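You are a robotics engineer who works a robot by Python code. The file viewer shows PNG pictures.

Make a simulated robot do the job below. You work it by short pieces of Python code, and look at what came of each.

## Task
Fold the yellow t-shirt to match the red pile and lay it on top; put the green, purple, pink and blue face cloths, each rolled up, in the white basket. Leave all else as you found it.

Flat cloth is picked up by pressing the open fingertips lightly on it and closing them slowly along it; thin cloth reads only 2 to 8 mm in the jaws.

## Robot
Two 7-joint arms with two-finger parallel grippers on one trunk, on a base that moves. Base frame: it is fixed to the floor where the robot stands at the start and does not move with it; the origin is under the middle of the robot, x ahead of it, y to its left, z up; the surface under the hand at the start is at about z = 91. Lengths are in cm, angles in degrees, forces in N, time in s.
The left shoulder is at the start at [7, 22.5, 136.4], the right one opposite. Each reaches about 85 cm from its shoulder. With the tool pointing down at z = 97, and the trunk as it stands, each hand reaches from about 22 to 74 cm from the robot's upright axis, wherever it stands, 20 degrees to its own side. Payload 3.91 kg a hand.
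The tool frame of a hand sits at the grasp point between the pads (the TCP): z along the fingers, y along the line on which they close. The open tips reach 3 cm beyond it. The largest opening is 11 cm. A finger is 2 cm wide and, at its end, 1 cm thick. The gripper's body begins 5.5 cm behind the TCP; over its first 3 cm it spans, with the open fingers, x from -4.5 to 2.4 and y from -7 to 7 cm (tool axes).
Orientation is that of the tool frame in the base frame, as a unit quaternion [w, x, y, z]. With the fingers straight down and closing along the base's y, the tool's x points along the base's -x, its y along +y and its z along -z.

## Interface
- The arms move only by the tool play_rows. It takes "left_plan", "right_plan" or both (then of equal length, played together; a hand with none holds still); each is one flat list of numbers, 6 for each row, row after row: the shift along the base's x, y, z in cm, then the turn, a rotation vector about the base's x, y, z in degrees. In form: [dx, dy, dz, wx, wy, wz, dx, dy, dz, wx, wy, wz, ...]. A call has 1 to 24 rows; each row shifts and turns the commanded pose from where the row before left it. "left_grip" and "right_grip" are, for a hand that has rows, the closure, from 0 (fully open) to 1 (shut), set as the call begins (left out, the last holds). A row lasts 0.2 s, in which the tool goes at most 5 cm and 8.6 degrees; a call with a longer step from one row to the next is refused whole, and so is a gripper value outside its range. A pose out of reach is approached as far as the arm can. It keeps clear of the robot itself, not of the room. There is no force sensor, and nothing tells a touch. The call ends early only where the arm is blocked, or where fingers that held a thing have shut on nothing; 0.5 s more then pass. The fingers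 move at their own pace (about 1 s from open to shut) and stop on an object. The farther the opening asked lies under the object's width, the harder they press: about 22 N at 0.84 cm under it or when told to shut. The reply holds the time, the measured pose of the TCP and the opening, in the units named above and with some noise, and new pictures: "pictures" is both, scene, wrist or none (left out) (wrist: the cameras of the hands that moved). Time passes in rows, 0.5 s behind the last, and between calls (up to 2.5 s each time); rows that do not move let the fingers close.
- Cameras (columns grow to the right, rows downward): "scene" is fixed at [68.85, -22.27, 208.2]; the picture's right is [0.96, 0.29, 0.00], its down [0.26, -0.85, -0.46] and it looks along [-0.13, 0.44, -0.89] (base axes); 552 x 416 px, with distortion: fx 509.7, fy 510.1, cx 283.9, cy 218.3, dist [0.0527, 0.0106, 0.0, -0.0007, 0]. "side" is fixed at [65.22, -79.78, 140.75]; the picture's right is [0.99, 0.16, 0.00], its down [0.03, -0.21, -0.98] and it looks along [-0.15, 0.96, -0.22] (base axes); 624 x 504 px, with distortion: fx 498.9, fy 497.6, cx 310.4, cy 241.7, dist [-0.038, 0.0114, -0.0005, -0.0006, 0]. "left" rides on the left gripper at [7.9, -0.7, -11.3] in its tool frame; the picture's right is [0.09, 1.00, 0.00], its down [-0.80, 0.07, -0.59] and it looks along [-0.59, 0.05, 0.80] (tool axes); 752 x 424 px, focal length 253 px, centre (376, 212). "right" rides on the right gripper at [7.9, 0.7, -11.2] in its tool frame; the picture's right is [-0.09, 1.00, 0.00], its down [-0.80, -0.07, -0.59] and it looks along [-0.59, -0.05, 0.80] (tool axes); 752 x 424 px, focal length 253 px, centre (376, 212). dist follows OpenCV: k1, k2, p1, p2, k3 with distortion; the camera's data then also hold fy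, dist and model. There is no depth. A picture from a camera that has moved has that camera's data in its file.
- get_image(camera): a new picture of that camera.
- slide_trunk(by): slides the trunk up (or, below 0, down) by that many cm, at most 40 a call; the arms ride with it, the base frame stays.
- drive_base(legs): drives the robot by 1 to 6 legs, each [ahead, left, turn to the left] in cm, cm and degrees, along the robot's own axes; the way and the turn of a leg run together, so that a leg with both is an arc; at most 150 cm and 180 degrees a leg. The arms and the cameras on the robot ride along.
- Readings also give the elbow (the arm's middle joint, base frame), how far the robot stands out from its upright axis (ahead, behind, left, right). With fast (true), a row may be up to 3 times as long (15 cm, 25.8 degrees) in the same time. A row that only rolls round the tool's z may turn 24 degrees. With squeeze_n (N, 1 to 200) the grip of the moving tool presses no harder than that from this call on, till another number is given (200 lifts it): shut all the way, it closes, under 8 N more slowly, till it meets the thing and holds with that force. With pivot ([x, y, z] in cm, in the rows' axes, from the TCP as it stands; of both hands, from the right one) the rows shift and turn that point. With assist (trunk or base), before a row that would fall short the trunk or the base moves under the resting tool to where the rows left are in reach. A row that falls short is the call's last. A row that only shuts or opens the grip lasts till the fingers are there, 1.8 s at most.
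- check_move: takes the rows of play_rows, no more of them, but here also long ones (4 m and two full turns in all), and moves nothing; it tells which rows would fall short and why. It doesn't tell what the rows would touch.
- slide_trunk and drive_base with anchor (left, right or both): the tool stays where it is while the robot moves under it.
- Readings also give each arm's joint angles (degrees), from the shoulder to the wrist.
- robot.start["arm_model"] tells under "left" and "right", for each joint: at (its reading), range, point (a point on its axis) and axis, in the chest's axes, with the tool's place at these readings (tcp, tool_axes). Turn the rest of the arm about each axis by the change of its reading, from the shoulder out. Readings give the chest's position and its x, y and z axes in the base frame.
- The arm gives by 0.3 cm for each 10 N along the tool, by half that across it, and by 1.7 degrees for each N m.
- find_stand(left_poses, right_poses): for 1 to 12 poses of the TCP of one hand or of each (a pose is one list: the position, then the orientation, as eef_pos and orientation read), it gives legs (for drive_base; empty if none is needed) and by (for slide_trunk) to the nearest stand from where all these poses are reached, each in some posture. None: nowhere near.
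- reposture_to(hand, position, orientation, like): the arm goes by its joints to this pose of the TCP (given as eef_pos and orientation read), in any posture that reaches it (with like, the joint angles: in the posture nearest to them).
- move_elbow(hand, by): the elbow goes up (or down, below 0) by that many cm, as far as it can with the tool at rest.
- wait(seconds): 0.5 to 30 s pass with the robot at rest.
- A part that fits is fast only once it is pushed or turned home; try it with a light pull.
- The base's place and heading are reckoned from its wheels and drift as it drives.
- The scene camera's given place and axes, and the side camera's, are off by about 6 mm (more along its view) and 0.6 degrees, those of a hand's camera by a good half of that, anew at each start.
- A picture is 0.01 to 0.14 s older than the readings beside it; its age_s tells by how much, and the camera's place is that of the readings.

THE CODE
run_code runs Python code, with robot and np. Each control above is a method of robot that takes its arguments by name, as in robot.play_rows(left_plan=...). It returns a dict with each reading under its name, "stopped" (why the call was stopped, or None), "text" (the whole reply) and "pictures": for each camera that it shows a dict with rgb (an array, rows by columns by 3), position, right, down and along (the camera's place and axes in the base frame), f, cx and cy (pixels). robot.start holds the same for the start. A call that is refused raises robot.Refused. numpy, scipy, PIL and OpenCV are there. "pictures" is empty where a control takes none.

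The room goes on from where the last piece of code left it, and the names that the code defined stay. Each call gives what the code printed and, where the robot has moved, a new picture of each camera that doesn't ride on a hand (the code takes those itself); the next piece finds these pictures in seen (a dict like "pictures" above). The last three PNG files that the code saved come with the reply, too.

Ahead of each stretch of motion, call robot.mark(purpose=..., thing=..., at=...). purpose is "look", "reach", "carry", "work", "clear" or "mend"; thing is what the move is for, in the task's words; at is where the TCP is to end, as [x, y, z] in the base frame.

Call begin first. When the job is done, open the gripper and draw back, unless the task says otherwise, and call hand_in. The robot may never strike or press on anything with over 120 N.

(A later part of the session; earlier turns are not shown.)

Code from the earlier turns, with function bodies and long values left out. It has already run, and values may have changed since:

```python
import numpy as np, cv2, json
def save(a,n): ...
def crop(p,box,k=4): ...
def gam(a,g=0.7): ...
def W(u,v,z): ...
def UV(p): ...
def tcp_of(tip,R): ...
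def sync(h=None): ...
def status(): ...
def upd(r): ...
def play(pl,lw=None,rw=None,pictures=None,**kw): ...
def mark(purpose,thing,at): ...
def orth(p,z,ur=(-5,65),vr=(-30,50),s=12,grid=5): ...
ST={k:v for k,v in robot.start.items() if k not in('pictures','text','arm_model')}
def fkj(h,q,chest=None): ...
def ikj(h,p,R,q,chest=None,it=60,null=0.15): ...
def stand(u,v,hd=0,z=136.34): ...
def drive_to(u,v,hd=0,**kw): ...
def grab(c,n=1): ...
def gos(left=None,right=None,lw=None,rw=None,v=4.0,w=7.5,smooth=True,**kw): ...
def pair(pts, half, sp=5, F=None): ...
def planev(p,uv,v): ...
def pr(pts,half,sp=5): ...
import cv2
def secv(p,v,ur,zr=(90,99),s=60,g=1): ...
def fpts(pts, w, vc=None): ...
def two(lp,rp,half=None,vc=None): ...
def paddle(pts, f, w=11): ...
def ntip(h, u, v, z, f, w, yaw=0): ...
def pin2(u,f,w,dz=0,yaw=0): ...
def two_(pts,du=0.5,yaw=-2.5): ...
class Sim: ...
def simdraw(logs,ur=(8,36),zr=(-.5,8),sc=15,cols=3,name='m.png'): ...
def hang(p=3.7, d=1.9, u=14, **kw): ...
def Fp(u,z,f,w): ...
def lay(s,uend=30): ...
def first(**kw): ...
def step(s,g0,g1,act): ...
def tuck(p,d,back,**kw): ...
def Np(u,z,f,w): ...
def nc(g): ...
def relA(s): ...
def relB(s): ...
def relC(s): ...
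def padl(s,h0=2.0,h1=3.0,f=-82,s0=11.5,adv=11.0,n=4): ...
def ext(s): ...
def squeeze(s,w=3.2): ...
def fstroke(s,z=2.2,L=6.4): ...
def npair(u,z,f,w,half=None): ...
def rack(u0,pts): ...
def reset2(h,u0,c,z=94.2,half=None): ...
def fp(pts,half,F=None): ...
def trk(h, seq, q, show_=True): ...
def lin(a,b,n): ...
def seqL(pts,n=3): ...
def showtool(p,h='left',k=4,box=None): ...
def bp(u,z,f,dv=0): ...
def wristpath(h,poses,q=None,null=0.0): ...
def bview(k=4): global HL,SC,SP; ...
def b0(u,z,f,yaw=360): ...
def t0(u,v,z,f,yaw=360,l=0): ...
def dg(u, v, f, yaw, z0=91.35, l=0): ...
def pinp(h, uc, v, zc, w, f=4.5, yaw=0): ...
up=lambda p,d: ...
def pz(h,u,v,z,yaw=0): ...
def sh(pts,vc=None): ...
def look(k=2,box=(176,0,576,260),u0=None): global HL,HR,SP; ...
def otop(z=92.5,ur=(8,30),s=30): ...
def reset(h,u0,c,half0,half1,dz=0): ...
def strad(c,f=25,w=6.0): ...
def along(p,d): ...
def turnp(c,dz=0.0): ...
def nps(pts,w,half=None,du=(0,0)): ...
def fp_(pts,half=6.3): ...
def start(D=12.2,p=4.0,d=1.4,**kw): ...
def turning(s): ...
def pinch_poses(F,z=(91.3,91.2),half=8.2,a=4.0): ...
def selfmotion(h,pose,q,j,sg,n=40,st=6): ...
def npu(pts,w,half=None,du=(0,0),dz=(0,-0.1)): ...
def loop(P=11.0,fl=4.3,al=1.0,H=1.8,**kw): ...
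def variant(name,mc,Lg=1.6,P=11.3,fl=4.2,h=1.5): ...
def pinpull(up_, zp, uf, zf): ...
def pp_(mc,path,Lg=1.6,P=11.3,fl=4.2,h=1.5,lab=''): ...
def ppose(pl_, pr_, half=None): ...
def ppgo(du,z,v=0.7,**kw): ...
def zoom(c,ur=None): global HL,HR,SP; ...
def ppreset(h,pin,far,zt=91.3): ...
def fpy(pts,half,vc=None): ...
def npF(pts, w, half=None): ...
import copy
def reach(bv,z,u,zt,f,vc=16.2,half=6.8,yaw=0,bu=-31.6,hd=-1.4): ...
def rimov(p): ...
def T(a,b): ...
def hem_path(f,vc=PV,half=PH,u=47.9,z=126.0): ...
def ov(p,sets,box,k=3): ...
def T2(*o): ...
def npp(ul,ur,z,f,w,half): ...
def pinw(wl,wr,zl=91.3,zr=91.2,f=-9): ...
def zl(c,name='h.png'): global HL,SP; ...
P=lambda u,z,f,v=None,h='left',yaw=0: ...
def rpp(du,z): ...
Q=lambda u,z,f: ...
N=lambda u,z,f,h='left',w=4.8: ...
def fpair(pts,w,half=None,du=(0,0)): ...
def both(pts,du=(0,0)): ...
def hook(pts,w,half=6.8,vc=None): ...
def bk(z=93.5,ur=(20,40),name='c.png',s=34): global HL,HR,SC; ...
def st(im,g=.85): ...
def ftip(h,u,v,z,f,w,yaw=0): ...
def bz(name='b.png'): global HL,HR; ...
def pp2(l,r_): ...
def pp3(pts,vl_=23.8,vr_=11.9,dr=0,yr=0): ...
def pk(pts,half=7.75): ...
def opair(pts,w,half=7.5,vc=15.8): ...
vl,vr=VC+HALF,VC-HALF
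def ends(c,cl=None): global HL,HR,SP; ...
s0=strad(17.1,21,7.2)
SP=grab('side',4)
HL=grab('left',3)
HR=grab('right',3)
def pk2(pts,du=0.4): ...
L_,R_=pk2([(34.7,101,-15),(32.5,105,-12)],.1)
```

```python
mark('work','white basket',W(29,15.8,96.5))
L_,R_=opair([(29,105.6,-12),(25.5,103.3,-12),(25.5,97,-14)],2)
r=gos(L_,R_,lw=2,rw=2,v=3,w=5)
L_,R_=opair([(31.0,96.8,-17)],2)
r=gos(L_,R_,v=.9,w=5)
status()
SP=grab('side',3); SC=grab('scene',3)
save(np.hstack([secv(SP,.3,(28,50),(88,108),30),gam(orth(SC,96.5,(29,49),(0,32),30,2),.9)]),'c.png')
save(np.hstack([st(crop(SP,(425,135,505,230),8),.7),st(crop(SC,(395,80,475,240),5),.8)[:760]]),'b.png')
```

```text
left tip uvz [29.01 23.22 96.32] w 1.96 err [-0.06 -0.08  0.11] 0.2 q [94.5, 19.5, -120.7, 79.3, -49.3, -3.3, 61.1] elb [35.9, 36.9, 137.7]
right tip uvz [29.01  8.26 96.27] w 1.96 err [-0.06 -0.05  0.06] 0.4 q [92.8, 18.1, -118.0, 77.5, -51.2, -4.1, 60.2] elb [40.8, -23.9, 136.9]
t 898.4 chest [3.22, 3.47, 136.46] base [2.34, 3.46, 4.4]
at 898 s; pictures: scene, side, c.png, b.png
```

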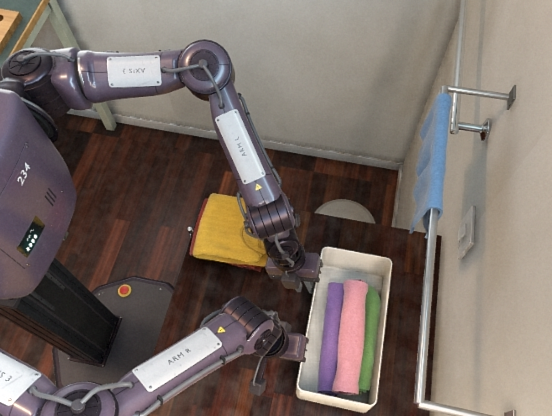

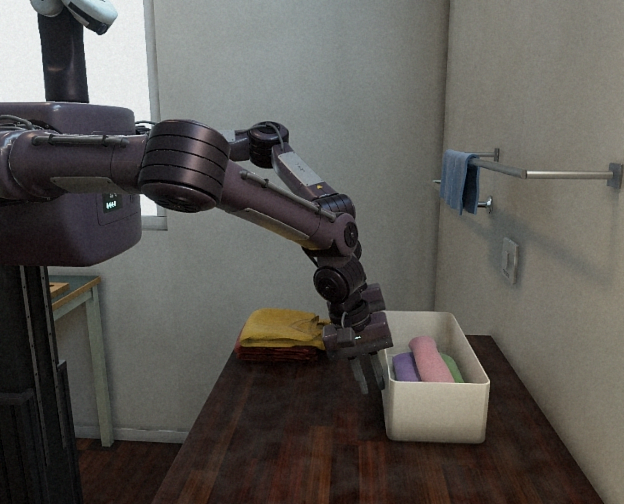

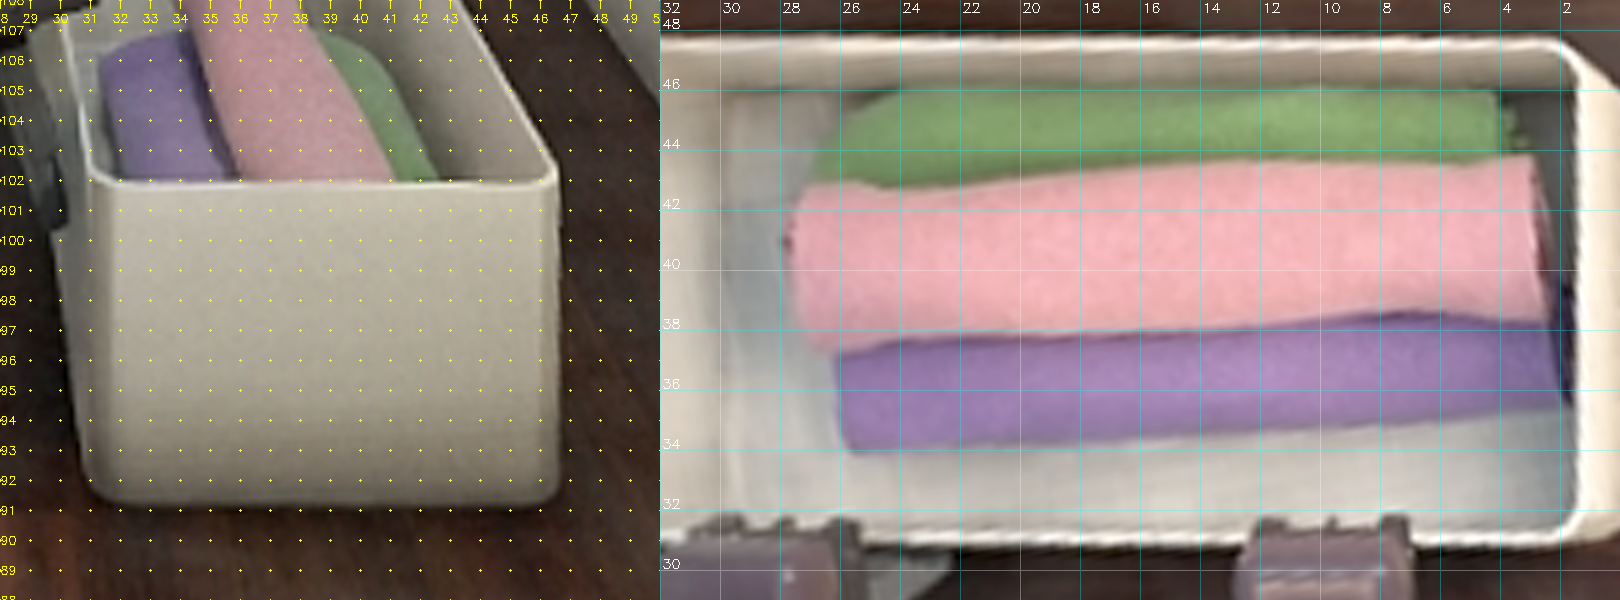

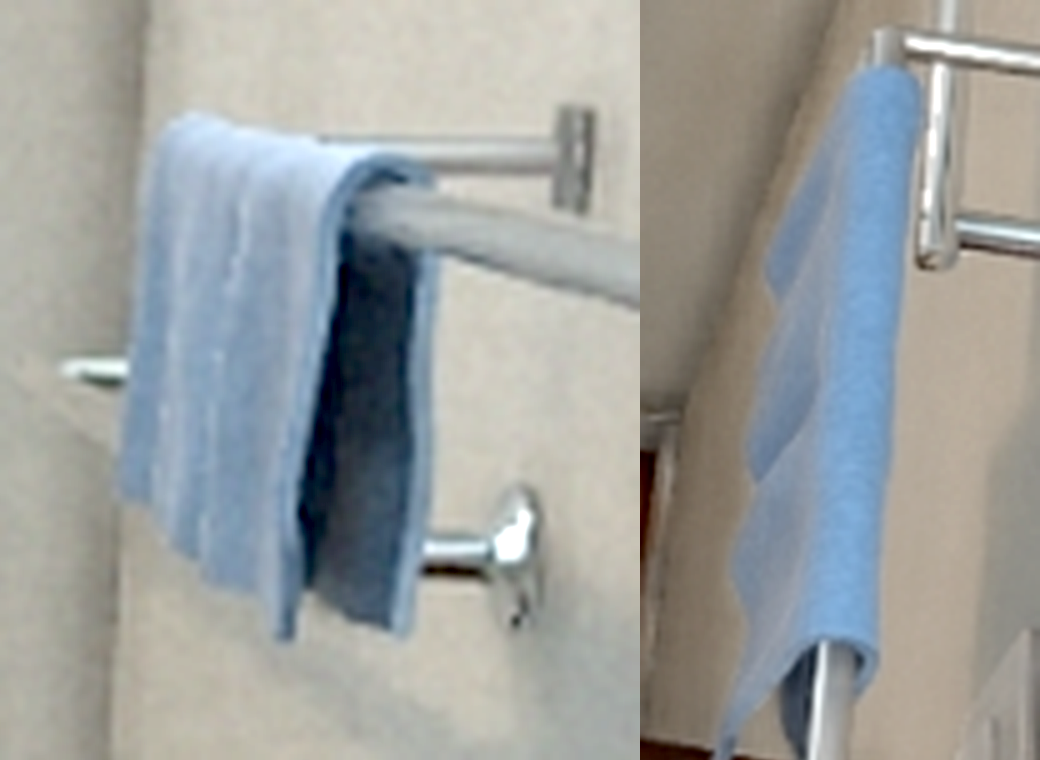

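```python
def sim(bv,z,pts,vc,half,bu=-31.6,q0=None):
    keep=copy.deepcopy({k:ST[k] for k in('chest position','chest axes')})
    stand(bu,bv,0,z)
    L,R=pair([(u,vc,zz,f) for u,zz,f in pts],half)
    for h,ps in(('left',L),('right',R)):
        q=np.array([105,15,-120,80,-50,-10,60.])
        out=[]
        for tip,Rm in ps:
            q,e=ikj(h,tcp_of(tip,Rm),Rm,q,it=150,null=0.02)
            p,Rr,P_,ax=fkj(h,q)
            out.append('e%.1f q%s elb%s wr%s'%(e,np.round(q).astype(int).tolist(),np.round(UV(P_[3])).astype(int).tolist(),np.round(UV(P_[4])).astype(int).tolist()))
        print(bv,h); print('\n'.join(out))
    ST.update(keep)
path=[(43,110.5,-60),(41.8,115.5,-85),(42.2,120,-106),(43.6,124.15,-125),(47.23,127.13,-125),(38,129.8,-103),(32,130.3,-86)]
for bv in(28,36): sim(bv,126,path,38.3,7.7)
```

```text
28 left
e0.0 q[99, 44, -102, 90, -33, -30, 31] elb[-2, 70, 129] wr[20, 52, 126]
e0.0 q[85, 52, -99, 100, 11, -43, -3] elb[-5, 73, 124] wr[15, 53, 118]
e0.0 q[72, 46, -94, 92, 46, -32, -28] elb[-4, 71, 119] wr[16, 52, 110]
e0.0 q[62, 35, -82, 75, 58, -11, -37] elb[-2, 66, 114] wr[20, 50, 107]
e0.0 q[63, 30, -74, 68, 50, -7, -36] elb[0, 64, 114] wr[24, 49, 110]
e0.0 q[63, 53, -66, 109, 24, -41, -33] elb[-7, 74, 118] wr[12, 53, 121]
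e0.0 q[63, 57, -43, 122, -35, -54, 6] elb[-8, 75, 119] wr[6, 54, 133]
28 right
e0.0 q[99, 11, -102, 73, -45, -37, 49] elb[5, 2, 130] wr[21, 25, 127]
e0.0 q[99, 17, -112, 86, -10, -61, 31] elb[4, -1, 130] wr[17, 23, 121]
e0.0 q[104, 7, -135, 80, 31, -70, 15] elb[5, 3, 132] wr[19, 22, 115]
e0.0 q[79, 3, -116, 52, 69, -42, -29] elb[5, 6, 120] wr[23, 24, 107]
e0.0 q[75, 0, -99, 43, 60, -27, -30] elb[4, 7, 118] wr[25, 25, 109]
e0.0 q[77, 19, -86, 92, 47, -56, -49] elb[4, -2, 120] wr[14, 24, 119]
e0.0 q[69, 19, -67, 107, 29, -78, -52] elb[3, -2, 117] wr[9, 24, 126]
36 left
e0.0 q[99, 32, -103, 86, -38, -34, 39] elb[1, 73, 130] wr[20, 52, 127]
e0.0 q[91, 40, -106, 98, 9, -52, 5] elb[0, 76, 126] wr[16, 54, 118]
e0.0 q[79, 34, -105, 88, 52, -42, -29] elb[1, 74, 121] wr[17, 53, 110]
e0.0 q[66, 25, -89, 70, 63, -18, -40] elb[1, 69, 115] wr[21, 50, 106]
e0.0 q[66, 20, -79, 63, 54, -12, -40] elb[2, 67, 115] wr[24, 50, 110]
e0.0 q[65, 39, -70, 106, 34, -47, -45] elb[-2, 76, 116] wr[13, 52, 120]
e0.0 q[51, 33, -37, 120, -12, -69, -30] elb[-3, 74, 111] wr[8, 54, 128]
36 right
e0.0 q[99, 25, -103, 83, -41, -36, 44] elb[3, 3, 130] wr[21, 25, 127]
e0.0 q[95, 32, -111, 95, 4, -57, 14] elb[2, -1, 128] wr[17, 22, 119]
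e0.0 q[86, 26, -115, 85, 53, -51, -23] elb[3, 2, 124] wr[18, 23, 111]
e0.0 q[70, 18, -97, 65, 66, -24, -39] elb[3, 6, 116] wr[21, 26, 106]
e0.0 q[69, 14, -85, 58, 57, -16, -39] elb[3, 8, 115] wr[24, 26, 109]
e0.0 q[68, 32, -74, 102, 40, -50, -50] elb[0, -1, 117] wr[13, 25, 120]
e0.0 q[57, 28, -49, 117, 8, -73, -44] elb[-1, 1, 112] wr[8, 23, 127]
at 898 s; pictures: none, as the robot has not moved
```

```python
import inspect
status()
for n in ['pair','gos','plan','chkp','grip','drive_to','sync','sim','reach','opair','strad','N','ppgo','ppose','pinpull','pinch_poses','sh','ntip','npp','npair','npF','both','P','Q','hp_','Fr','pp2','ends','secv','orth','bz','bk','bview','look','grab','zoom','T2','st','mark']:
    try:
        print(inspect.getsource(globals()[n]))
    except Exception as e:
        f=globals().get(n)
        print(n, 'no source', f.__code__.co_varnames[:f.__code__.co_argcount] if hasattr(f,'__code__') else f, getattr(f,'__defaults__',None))
```

```text
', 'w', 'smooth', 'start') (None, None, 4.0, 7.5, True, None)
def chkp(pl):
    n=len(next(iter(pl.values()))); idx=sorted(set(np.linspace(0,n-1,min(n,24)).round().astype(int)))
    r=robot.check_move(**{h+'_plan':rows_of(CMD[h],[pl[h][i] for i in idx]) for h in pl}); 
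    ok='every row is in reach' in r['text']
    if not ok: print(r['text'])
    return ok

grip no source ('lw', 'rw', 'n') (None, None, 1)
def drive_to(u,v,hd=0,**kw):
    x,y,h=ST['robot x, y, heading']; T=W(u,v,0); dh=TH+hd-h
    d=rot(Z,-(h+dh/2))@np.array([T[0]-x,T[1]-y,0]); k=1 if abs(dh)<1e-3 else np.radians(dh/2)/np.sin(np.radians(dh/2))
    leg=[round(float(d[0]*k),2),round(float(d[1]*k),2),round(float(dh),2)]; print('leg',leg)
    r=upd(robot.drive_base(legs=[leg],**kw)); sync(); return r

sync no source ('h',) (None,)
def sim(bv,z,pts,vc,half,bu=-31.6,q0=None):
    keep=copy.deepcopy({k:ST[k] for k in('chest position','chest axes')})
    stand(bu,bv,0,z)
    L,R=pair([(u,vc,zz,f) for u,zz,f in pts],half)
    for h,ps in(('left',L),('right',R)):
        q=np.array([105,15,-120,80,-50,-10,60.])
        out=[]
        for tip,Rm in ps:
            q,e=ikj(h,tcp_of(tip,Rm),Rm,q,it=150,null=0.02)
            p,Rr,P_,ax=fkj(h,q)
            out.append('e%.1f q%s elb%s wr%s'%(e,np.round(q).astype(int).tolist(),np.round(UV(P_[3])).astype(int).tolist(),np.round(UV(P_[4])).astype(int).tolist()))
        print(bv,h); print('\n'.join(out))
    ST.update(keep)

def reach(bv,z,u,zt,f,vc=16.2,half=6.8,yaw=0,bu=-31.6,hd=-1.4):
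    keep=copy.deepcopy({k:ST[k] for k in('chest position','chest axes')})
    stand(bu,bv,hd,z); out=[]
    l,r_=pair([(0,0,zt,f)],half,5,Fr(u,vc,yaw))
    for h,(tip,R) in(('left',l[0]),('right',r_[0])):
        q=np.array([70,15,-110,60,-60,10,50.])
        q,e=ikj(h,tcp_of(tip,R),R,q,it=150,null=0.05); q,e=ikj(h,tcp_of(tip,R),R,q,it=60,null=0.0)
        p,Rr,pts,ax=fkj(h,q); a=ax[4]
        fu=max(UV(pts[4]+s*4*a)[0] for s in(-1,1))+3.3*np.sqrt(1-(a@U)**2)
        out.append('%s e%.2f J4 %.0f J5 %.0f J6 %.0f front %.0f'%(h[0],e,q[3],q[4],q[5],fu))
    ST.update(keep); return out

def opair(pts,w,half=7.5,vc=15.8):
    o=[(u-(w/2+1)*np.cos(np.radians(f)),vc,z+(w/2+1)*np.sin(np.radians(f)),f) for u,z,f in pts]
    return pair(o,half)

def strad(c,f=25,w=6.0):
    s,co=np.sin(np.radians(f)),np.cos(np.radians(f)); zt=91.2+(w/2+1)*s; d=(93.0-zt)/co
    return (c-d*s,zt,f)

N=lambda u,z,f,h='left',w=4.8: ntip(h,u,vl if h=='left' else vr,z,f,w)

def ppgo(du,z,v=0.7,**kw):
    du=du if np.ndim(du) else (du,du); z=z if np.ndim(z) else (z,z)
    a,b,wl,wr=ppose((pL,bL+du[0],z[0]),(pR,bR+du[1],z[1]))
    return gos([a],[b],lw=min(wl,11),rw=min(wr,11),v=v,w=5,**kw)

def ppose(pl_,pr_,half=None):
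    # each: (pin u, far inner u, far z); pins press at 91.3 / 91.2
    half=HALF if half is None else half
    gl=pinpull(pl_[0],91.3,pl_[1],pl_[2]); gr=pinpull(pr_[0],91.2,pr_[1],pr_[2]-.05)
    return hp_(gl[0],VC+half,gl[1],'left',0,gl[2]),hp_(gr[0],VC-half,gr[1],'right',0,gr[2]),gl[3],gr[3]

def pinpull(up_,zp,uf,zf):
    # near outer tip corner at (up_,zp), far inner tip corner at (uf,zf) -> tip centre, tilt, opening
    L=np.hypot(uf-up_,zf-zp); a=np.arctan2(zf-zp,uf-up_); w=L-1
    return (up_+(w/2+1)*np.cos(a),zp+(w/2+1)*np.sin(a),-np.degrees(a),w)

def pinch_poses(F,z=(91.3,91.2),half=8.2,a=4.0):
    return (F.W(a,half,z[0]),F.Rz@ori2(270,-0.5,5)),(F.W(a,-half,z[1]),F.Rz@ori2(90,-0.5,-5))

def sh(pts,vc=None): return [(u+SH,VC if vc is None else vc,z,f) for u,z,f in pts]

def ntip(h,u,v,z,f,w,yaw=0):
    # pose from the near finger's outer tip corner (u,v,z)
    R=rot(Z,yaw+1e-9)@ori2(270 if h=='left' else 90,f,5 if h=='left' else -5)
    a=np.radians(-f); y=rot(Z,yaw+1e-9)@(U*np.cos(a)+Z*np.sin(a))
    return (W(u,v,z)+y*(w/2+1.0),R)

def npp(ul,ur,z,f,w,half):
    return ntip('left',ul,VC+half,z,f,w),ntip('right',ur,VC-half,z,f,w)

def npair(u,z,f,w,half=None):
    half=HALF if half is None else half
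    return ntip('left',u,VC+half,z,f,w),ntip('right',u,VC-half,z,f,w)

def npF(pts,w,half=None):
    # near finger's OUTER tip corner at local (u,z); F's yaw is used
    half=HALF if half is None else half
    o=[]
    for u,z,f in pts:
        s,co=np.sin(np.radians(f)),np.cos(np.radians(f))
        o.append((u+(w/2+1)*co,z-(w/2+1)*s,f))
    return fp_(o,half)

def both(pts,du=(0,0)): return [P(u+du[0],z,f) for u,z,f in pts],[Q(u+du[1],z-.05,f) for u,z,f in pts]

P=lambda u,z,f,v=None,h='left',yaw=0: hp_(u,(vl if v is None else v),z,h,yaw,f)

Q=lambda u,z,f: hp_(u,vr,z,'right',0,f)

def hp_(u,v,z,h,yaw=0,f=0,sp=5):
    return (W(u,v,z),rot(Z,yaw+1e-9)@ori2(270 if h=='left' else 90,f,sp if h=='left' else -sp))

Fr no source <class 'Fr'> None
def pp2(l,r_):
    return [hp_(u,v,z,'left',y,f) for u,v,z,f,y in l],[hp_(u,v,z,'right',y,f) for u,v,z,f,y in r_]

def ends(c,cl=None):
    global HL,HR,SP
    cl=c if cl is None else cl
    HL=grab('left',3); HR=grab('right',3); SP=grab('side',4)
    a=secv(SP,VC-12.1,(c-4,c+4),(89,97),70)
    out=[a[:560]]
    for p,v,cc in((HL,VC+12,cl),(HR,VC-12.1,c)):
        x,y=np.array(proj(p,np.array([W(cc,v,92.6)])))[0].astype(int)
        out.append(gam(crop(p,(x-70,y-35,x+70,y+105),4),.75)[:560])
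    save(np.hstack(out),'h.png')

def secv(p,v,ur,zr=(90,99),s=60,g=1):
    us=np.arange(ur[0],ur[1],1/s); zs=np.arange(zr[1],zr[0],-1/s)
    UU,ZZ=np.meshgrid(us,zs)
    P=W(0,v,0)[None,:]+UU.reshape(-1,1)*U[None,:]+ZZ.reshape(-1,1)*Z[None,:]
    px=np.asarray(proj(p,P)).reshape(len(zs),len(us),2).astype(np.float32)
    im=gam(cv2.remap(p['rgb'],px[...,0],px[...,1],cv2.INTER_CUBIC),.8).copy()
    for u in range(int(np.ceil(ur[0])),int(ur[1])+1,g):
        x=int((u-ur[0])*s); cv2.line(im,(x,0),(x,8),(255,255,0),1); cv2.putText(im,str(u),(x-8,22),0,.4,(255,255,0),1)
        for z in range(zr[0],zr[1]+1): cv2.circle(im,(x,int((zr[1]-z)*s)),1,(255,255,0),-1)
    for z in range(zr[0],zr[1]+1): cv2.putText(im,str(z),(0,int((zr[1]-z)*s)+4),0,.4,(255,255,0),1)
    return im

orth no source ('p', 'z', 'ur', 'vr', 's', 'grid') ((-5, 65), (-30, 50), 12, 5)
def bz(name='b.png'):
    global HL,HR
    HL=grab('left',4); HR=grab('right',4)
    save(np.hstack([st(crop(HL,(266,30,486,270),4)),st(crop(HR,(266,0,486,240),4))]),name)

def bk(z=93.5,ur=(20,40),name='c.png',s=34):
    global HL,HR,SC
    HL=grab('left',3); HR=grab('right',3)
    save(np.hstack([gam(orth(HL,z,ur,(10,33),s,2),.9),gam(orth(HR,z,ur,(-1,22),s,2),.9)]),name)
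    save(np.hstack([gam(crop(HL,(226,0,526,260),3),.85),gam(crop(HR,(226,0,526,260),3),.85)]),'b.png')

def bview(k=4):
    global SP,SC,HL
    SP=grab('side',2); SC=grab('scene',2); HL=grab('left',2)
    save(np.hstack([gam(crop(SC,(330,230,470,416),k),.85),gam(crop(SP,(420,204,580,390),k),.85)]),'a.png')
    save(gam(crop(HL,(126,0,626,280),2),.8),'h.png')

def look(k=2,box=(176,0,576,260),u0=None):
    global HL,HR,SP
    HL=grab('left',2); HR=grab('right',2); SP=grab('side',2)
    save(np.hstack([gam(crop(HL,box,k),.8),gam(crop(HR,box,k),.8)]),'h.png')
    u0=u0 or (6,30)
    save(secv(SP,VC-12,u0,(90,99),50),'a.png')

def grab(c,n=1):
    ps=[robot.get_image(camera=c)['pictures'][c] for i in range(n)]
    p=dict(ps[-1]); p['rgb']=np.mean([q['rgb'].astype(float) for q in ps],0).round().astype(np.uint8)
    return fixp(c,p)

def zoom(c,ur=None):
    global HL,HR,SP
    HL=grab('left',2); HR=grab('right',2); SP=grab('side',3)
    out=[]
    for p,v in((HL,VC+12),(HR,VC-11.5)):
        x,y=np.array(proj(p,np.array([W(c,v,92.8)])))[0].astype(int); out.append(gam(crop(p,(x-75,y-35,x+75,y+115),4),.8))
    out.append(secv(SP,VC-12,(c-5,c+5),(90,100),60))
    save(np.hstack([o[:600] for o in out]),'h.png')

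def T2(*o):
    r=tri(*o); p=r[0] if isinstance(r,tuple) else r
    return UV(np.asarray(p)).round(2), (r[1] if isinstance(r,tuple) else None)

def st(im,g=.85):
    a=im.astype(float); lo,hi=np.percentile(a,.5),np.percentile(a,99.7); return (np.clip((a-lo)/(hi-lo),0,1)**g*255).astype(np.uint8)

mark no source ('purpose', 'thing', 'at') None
at 898 s; pictures: none, as the robot has not moved
```

```python
status()
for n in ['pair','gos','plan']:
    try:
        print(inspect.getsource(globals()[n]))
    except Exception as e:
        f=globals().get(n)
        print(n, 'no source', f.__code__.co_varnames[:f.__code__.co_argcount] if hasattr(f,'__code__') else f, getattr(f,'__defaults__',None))
SC=grab('scene',2); SP=grab('side',2)
save(np.hstack([cv2.resize(SC['rgb'],None,fx=1.6,fy=1.6)[:665],cv2.resize(SP['rgb'],None,fx=1.32,fy=1.32)[:665]]),'a.png')
print(ST.keys())
```

```text
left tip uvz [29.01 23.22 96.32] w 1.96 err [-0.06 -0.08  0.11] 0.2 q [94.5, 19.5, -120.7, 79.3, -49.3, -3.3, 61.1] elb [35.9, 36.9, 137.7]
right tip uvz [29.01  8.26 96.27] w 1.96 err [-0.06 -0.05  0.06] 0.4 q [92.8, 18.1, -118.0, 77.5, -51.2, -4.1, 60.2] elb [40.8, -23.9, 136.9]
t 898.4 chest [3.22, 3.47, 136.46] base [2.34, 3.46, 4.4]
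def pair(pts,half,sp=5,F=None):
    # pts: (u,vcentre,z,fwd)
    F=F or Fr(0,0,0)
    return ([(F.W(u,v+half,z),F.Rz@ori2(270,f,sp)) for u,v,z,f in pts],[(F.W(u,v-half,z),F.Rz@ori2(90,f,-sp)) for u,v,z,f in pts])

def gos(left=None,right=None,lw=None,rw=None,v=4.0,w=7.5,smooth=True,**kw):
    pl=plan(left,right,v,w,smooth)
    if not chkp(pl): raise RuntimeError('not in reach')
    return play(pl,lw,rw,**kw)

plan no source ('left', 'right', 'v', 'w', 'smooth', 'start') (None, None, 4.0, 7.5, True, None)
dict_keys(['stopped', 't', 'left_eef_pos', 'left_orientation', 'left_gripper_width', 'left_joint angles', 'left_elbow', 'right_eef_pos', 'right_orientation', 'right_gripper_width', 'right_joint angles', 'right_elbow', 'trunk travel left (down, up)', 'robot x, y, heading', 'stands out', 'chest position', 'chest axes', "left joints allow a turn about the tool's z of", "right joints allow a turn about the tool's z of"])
at 898 s; pictures: a.png
```

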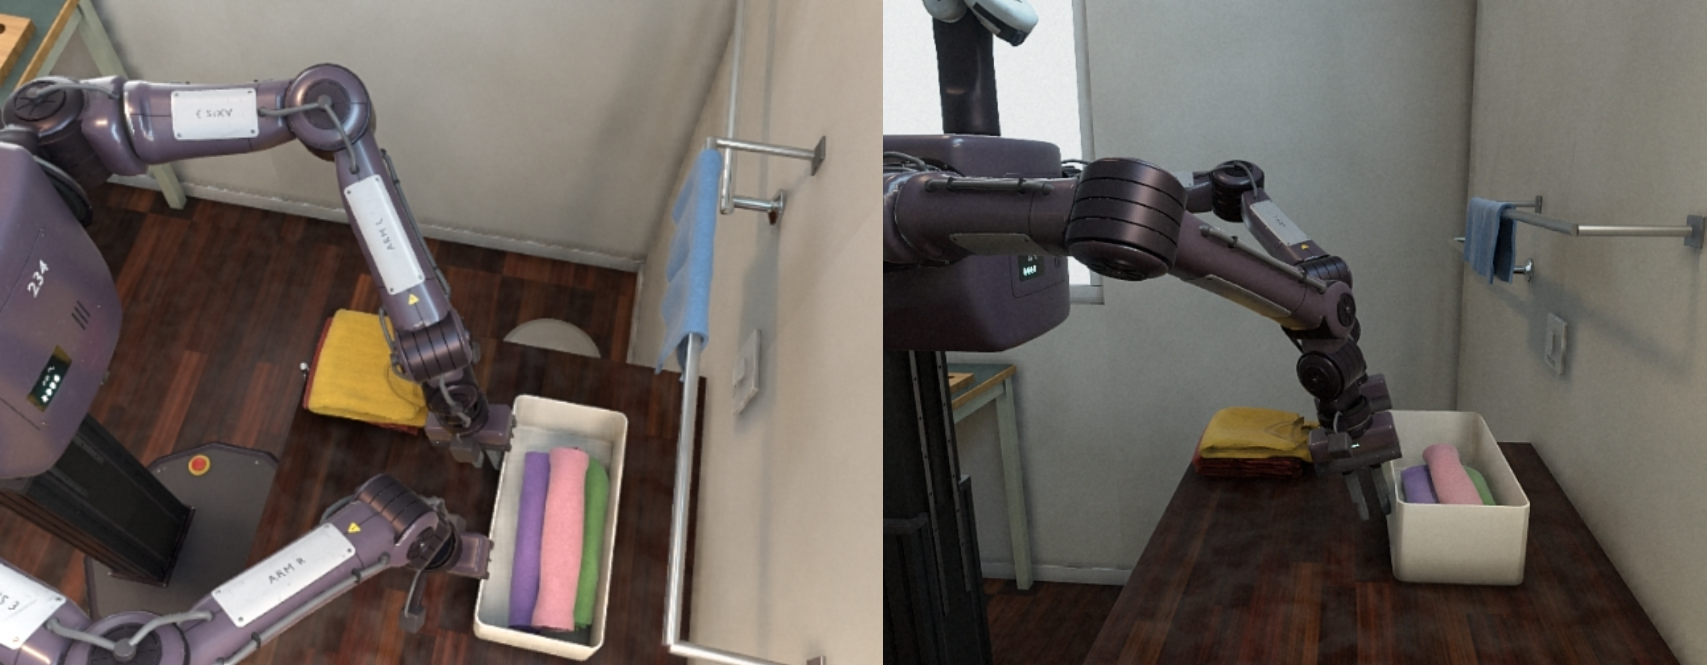

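```python
print(ST['stands out'], ST['trunk travel left (down, up)'])
pts=[(36,120,-40),(43,110.5,-60),(41.8,115.5,-85),(42.2,120,-106),(43.6,124.15,-125),(47.23,127.13,-125),(44,127.3,-118),(38,129.8,-103),(32,130.3,-86),(28,128,-68)]
sim(30,125.9,pts,38.3,7.7)
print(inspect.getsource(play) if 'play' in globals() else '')
```

```text
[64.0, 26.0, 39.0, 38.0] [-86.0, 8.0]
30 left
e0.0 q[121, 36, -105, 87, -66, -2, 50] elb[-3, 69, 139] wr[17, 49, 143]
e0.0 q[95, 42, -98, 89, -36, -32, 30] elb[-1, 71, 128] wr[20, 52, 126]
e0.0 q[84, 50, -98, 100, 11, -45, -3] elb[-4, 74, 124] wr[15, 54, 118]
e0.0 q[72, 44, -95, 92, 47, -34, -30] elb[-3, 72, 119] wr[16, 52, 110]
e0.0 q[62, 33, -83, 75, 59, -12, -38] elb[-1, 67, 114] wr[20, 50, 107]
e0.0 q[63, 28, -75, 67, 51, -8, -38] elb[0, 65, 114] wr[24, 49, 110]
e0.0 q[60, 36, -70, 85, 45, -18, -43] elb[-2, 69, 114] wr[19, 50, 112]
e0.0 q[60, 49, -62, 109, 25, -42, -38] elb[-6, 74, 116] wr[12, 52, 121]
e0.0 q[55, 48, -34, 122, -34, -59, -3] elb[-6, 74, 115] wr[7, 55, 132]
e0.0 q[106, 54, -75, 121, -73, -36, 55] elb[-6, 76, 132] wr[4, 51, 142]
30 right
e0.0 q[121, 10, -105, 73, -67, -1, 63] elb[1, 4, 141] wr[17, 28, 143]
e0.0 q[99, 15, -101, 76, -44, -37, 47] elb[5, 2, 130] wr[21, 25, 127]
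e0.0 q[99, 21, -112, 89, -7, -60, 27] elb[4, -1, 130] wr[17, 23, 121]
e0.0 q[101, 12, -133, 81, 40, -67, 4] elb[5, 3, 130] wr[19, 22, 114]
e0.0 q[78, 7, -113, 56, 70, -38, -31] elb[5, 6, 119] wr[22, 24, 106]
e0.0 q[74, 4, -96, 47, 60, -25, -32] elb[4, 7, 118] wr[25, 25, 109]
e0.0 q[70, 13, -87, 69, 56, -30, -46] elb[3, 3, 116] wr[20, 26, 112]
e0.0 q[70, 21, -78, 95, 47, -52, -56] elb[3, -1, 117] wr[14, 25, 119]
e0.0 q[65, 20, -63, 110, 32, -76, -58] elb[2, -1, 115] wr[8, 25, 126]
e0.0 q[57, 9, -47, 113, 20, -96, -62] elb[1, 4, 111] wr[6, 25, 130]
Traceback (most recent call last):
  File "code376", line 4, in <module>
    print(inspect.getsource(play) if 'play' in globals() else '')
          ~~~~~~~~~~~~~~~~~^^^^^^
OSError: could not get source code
at 898 s; pictures: none, as the robot has not moved
```

```python
def ray(p,x,y):
    d=np.array(p['along'])+np.array(p['right'])*(x-p['cx'])/p['f']+np.array(p['down'])*(y-p['cy'])/p['f']; return np.array(p['position']),d
for x,y in((250,148),(330,160),(390,168),(130,132),(110,128),(345,205)):
    o,d=ray(SC,x,y); t=(0-o[2])/d[2]; print((x,y),UV(o+t*d).round(0))
sim(36,125.9,pts,38.3,7.7)
```

```text
(250, 148) [-14. 123.   0.]
(330, 160) [ 26. 124.   0.]
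(390, 168) [ 55. 125.   0.]
(130, 132) [-75. 120.   0.]
(110, 128) [-86. 121.   0.]
(345, 205) [ 37. 100.   0.]
36 left
e0.0 q[122, 27, -105, 84, -66, -3, 56] elb[-1, 71, 140] wr[17, 49, 143]
e0.0 q[97, 33, -99, 86, -39, -35, 37] elb[1, 73, 129] wr[20, 52, 127]
e0.0 q[90, 40, -105, 98, 9, -52, 4] elb[0, 76, 125] wr[16, 54, 118]
e0.0 q[79, 34, -104, 88, 51, -42, -29] elb[1, 74, 120] wr[17, 53, 110]
e0.0 q[66, 25, -89, 70, 63, -18, -40] elb[1, 69, 115] wr[21, 50, 106]
e0.0 q[66, 20, -79, 63, 54, -12, -40] elb[2, 67, 114] wr[24, 50, 110]
e0.0 q[62, 28, -74, 81, 48, -21, -48] elb[0, 71, 114] wr[20, 50, 112]
e0.0 q[61, 38, -65, 106, 33, -46, -48] elb[-2, 76, 115] wr[13, 52, 120]
e0.0 q[49, 31, -36, 120, -9, -70, -36] elb[-4, 73, 110] wr[8, 54, 128]
e0.0 q[40, -1, -13, 122, -25, -94, -54] elb[-4, 58, 104] wr[6, 52, 130]
36 right
e0.0 q[122, 20, -105, 80, -67, -2, 60] elb[0, 5, 141] wr[17, 28, 143]
e0.0 q[98, 26, -101, 83, -41, -37, 42] elb[3, 2, 130] wr[21, 25, 127]
e0.0 q[95, 32, -110, 95, 4, -56, 13] elb[2, -1, 127] wr[17, 22, 119]
e0.0 q[86, 26, -114, 85, 53, -50, -24] elb[3, 2, 123] wr[18, 23, 111]
e0.0 q[70, 18, -97, 65, 66, -24, -39] elb[3, 6, 116] wr[21, 26, 106]
e0.0 q[69, 14, -84, 58, 57, -16, -39] elb[3, 8, 115] wr[24, 26, 109]
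e0.0 q[65, 22, -78, 77, 52, -24, -49] elb[1, 4, 114] wr[20, 26, 112]
e0.0 q[64, 30, -69, 102, 40, -48, -54] elb[0, 0, 115] wr[13, 25, 119]
e0.0 q[55, 27, -48, 117, 13, -73, -50] elb[-1, 1, 111] wr[8, 24, 126]
e0.0 q[46, 8, -30, 119, 0, -94, -60] elb[-2, 10, 107] wr[6, 25, 130]
at 898 s; pictures: none, as the robot has not moved
```

```python
mark('clear','white basket',W(36,15.8,120))
L,R=pair([(27.6,15.75,99.5,-19),(28.2,15.75,106,-26),(32,15.75,114,-34),(36,15.75,120,-40)],7.6)
gos(L,R,v=4,w=6); status()
mark('reach','blue face cloth',W(43.6,38.3,124.15))
drive_to(-31.6,36,0); status()
```

```text
left tip uvz [ 35.97  23.3  120.13] w 1.96 err [-0.02 -0.06  0.14] 0.4 q [115.9, 26.2, -113.1, 90.7, -56.3, -10.9, 62.6] elb [32.1, 39.9, 148.0]
right tip uvz [ 36.02   8.11 120.1 ] w 1.96 err [ 0.04 -0.03  0.11] 0.4 q [114.9, 24.5, -111.7, 89.2, -57.1, -11.2, 62.8] elb [37.7, -27.2, 147.7]
t 900.4 chest [3.23, 3.45, 136.57] base [2.33, 3.46, 4.4]
leg [0.05, 20.71, 0.1]
left tip uvz [ 36.04  44.71 120.08] w 1.96 err [0. 0. 0.] 0.0 q [115.8, 26.4, -113.1, 90.8, -56.1, -11.1, 62.7] elb [30.5, 61.1, 147.9]
right tip uvz [ 36.    29.51 120.09] w 1.96 err [0. 0. 0.] 0.0 q [114.8, 24.6, -111.7, 89.5, -57.1, -11.3, 63.1] elb [36.1, -6.1, 147.7]
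t 902.7 chest [1.6, 24.83, 136.57] base [1.24, 24.67, 4.3]
at 903 s; pictures: scene, side
```

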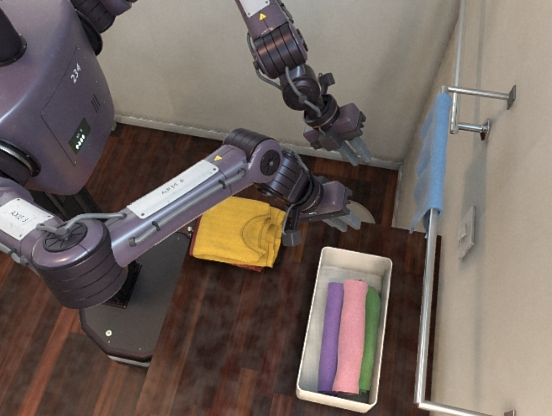

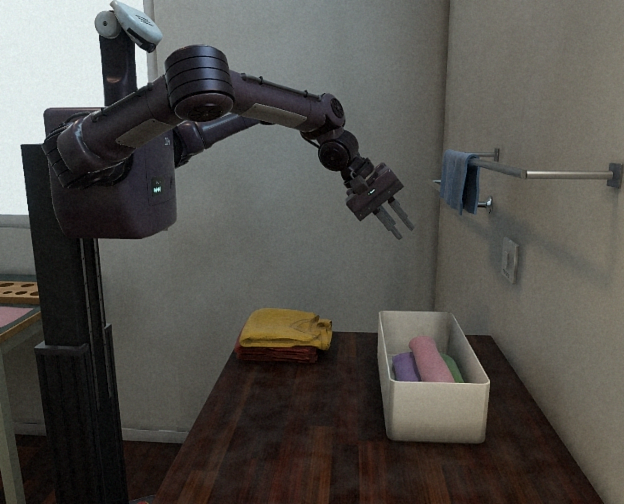

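```python
upd(robot.slide_trunk(by=-10.5)); sync(); status()
L,R=pair([(41.5,38.3,110.8,-58),(41.8,38.3,115.5,-85),(42.2,38.3,120,-106)],7.7)
gos(L,R,lw=4.8,rw=4.8,v=4,w=6); status()
```

```text
left tip uvz [ 36.    44.52 109.73] w 1.96 err [0. 0. 0.] 0.0 q [115.8, 26.5, -113.0, 90.7, -56.2, -11.0, 62.5] elb [30.5, 61.1, 137.4]
right tip uvz [ 35.95  29.27 109.68] w 1.96 err [0. 0. 0.] 0.0 q [114.8, 24.6, -111.6, 89.4, -57.1, -11.3, 63.0] elb [36.1, -6.2, 137.2]
t 904.5 chest [1.52, 24.62, 126.05] base [1.25, 24.66, 4.3]
left tip uvz [ 42.29  46.01 119.93] w 4.75 err [ 0.08  0.01 -0.07] 0.3 q [110.2, 21.4, -147.0, 90.8, 49.4, -64.2, 6.6] elb [32.6, 59.5, 134.2]
right tip uvz [ 42.23  30.6  119.93] w 4.77 err [ 0.02 -0.   -0.06] 0.3 q [111.8, 14.8, -146.6, 89.5, 39.5, -68.9, 16.5] elb [37.8, -1.8, 135.4]
t 907.6 chest [1.62, 24.64, 126.03] base [1.25, 24.66, 4.3]
at 908 s; pictures: scene, side
```

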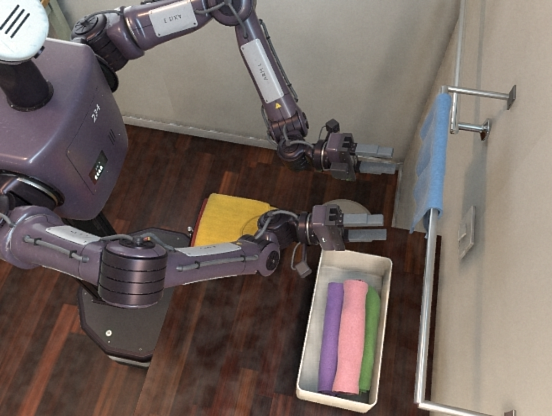

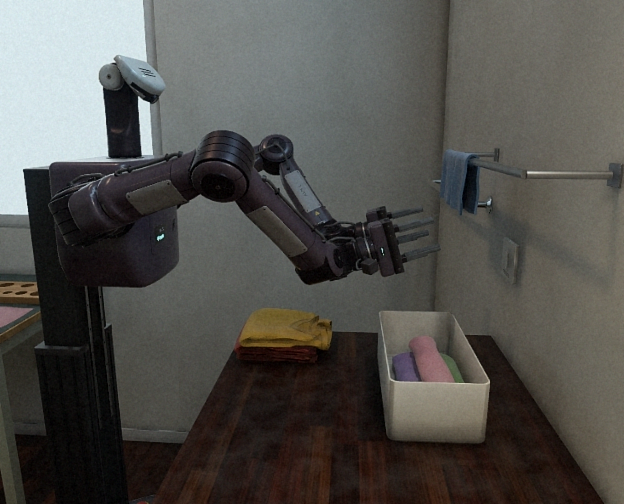

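```python
L,R=pair([(43.6,38.3,124.15,-125)],7.7)
gos(L,R,v=3,w=6); status()
HL=grab('left',3); HR=grab('right',3); SP=grab('side',3); SC=grab('scene',3)
save(np.hstack([gam(HL['rgb'],.8),gam(HR['rgb'],.8)]),'h.png')
save(np.hstack([gam(crop(SP,(280,130,540,350),4),.8),gam(crop(SC,(300,70,500,290),4),.8)]),'a.png')
```

```text
left tip uvz [ 43.7   46.04 124.  ] w 4.75 err [ 0.09  0.05 -0.16] 0.2 q [95.8, 15.1, -144.2, 67.5, 78.4, -56.6, -14.8] elb [34.9, 56.4, 127.4]
right tip uvz [ 43.7   30.59 124.06] w 4.77 err [ 0.1   0.01 -0.09] 0.3 q [96.6, 8.7, -146.2, 64.8, 75.5, -62.6, -12.4] elb [39.6, 1.49, 127.8]
t 909.6 chest [1.63, 24.65, 126.02] base [1.25, 24.66, 4.3]
at 910 s; pictures: scene, side, h.png, a.png
```

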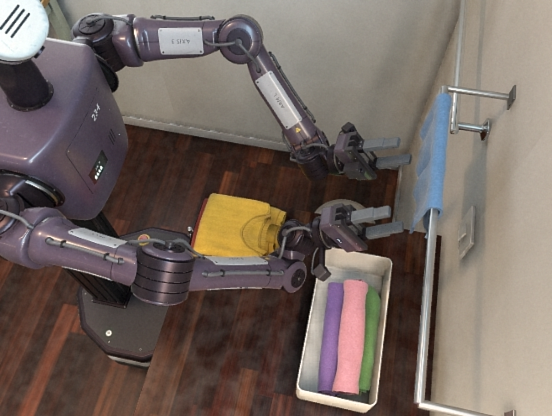

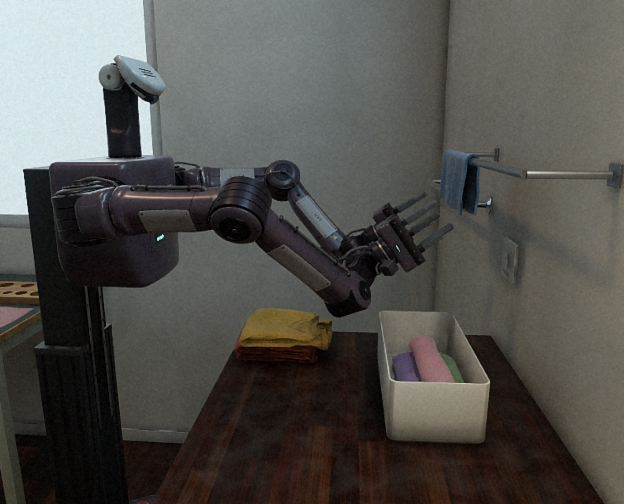

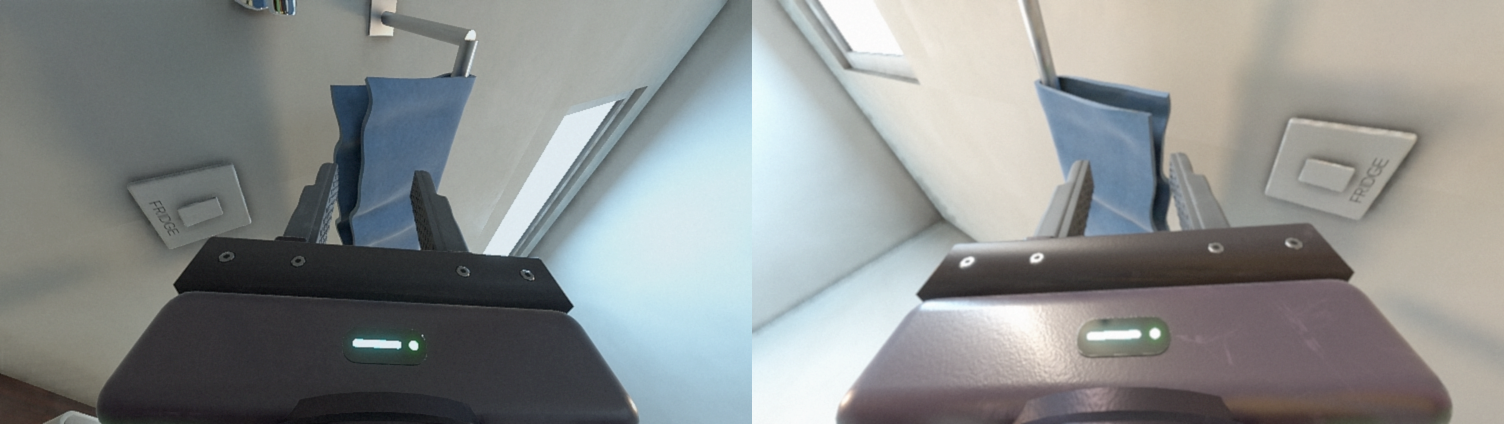

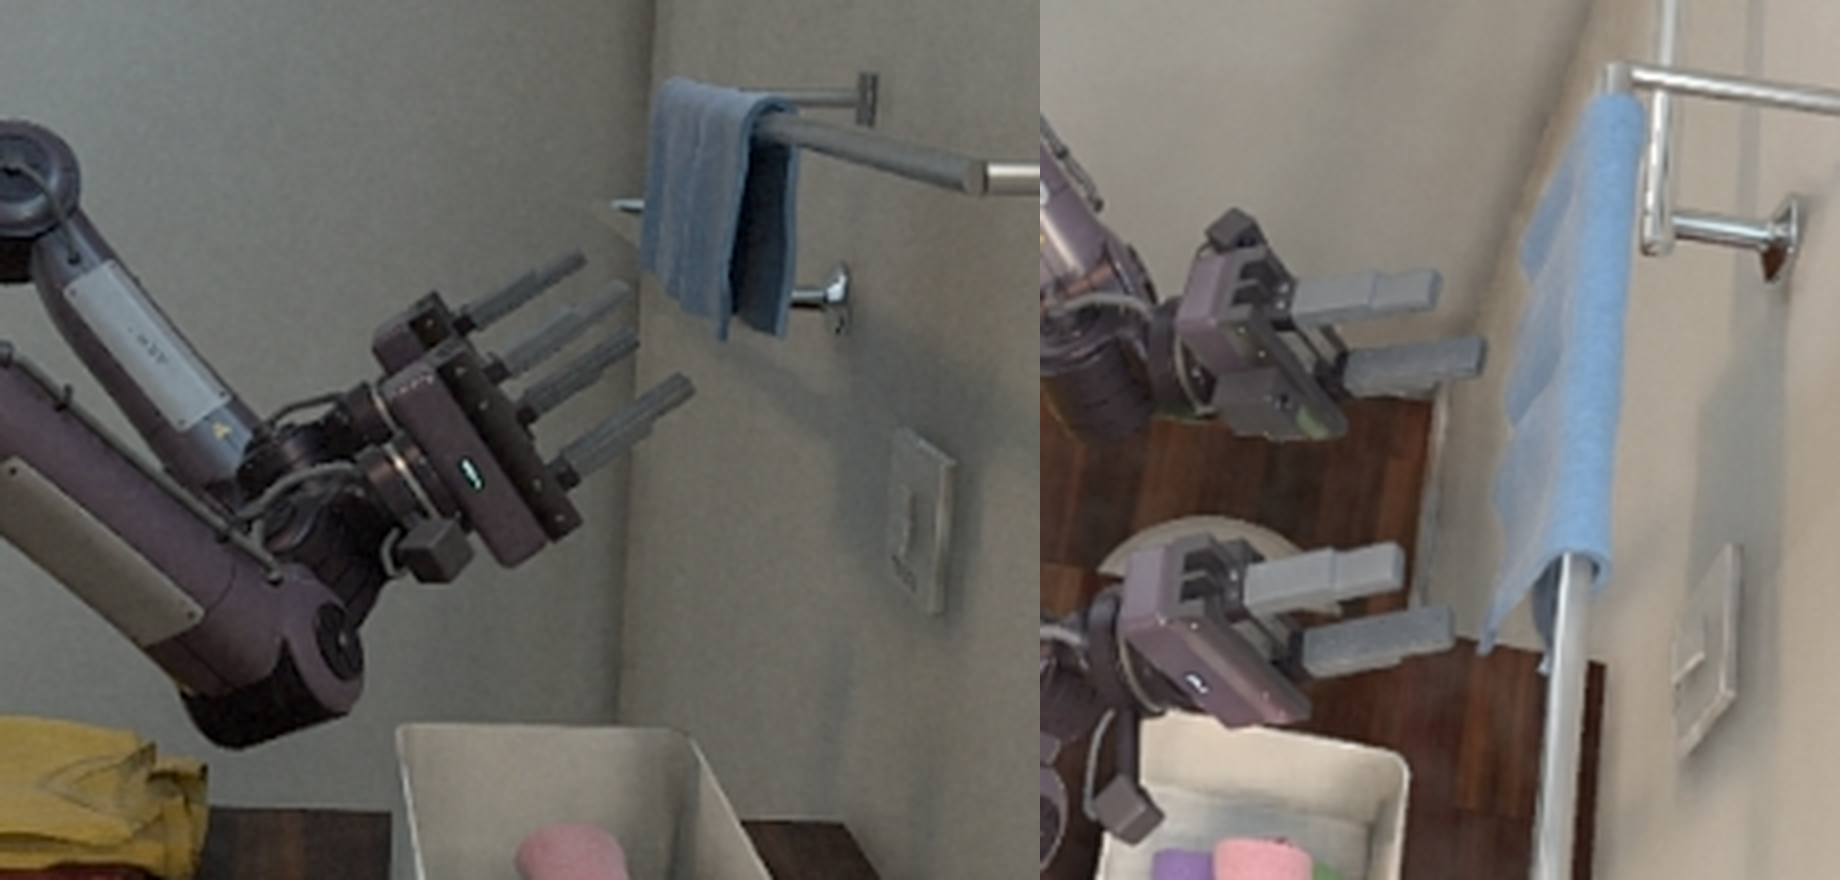

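```python
def hitv(p,x,y,v):
    o,d=ray(p,x,y); a=UV(o); b=UV(o+d)-a; t=(v-a[1])/b[1]; return (a+t*b).round(2)
def hitz(p,x,y,z):
    o,d=ray(p,x,y); a=UV(o); b=UV(o+d)-a; t=(z-a[2])/b[2]; return (a+t*b).round(2)
save(np.hstack([gam(crop(HL,(300,50,500,260),4),.8),gam(crop(HR,(260,50,460,260),4),.8)]),'h.png')
print('L near corner',hitv(HL,367,78,50.2),'far',hitv(HL,330,86,50.2),'rail top',hitv(HL,475,75,50.2))
print('R near corner',hitv(HR,398,114,26.4),'far',hitv(HR,417,94,26.4),'rail top',hitv(HR,283,85,26.4))
print(T2((HR,(398,114)),(SP,(460.5,214.5))))
print(T2((HR,(417,94)),(SP,(475.8,214.3))))
for x,y in((367,78),(372,100),(363,130),(362,160),(358,200),(351,215),(353,245)): print('L',hitz(HL,x,y,124.1))
for x,y in((398,114),(401,140),(403,170),(405,190),(401,205),(401,230)): print('R',hitz(HR,x,y,124.1))
```

```text
L near corner [ 49.81  50.2  126.93] far [ 49.13  50.2  123.66] rail top [ 48.43  50.2  137.35]
R near corner [ 42.69  26.4  121.88] far [ 45.36  26.4  122.25] rail top [ 44.05  26.4  131.46]
Traceback (most recent call last):
  File "code381", line 8, in <module>
    print(T2((HR,(398,114)),(SP,(460.5,214.5))))
          ~~^^^^^^^^^^^^^^^^^^^^^^^^^^^^^^^^^^^
  File "code254", line 10, in T2
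    r=tri(*o); p=r[0] if isinstance(r,tuple) else r
  File "code2", line 28, in tri
    o,d=ray(p,uv);M=np.eye(3)-np.outer(d,d);A+=M;b+=M@o;L.append((o,M))
        ~~~^^^^^^
TypeError: ray() missing 1 required positional argument: 'y'
at 910 s; pictures: h.png
```

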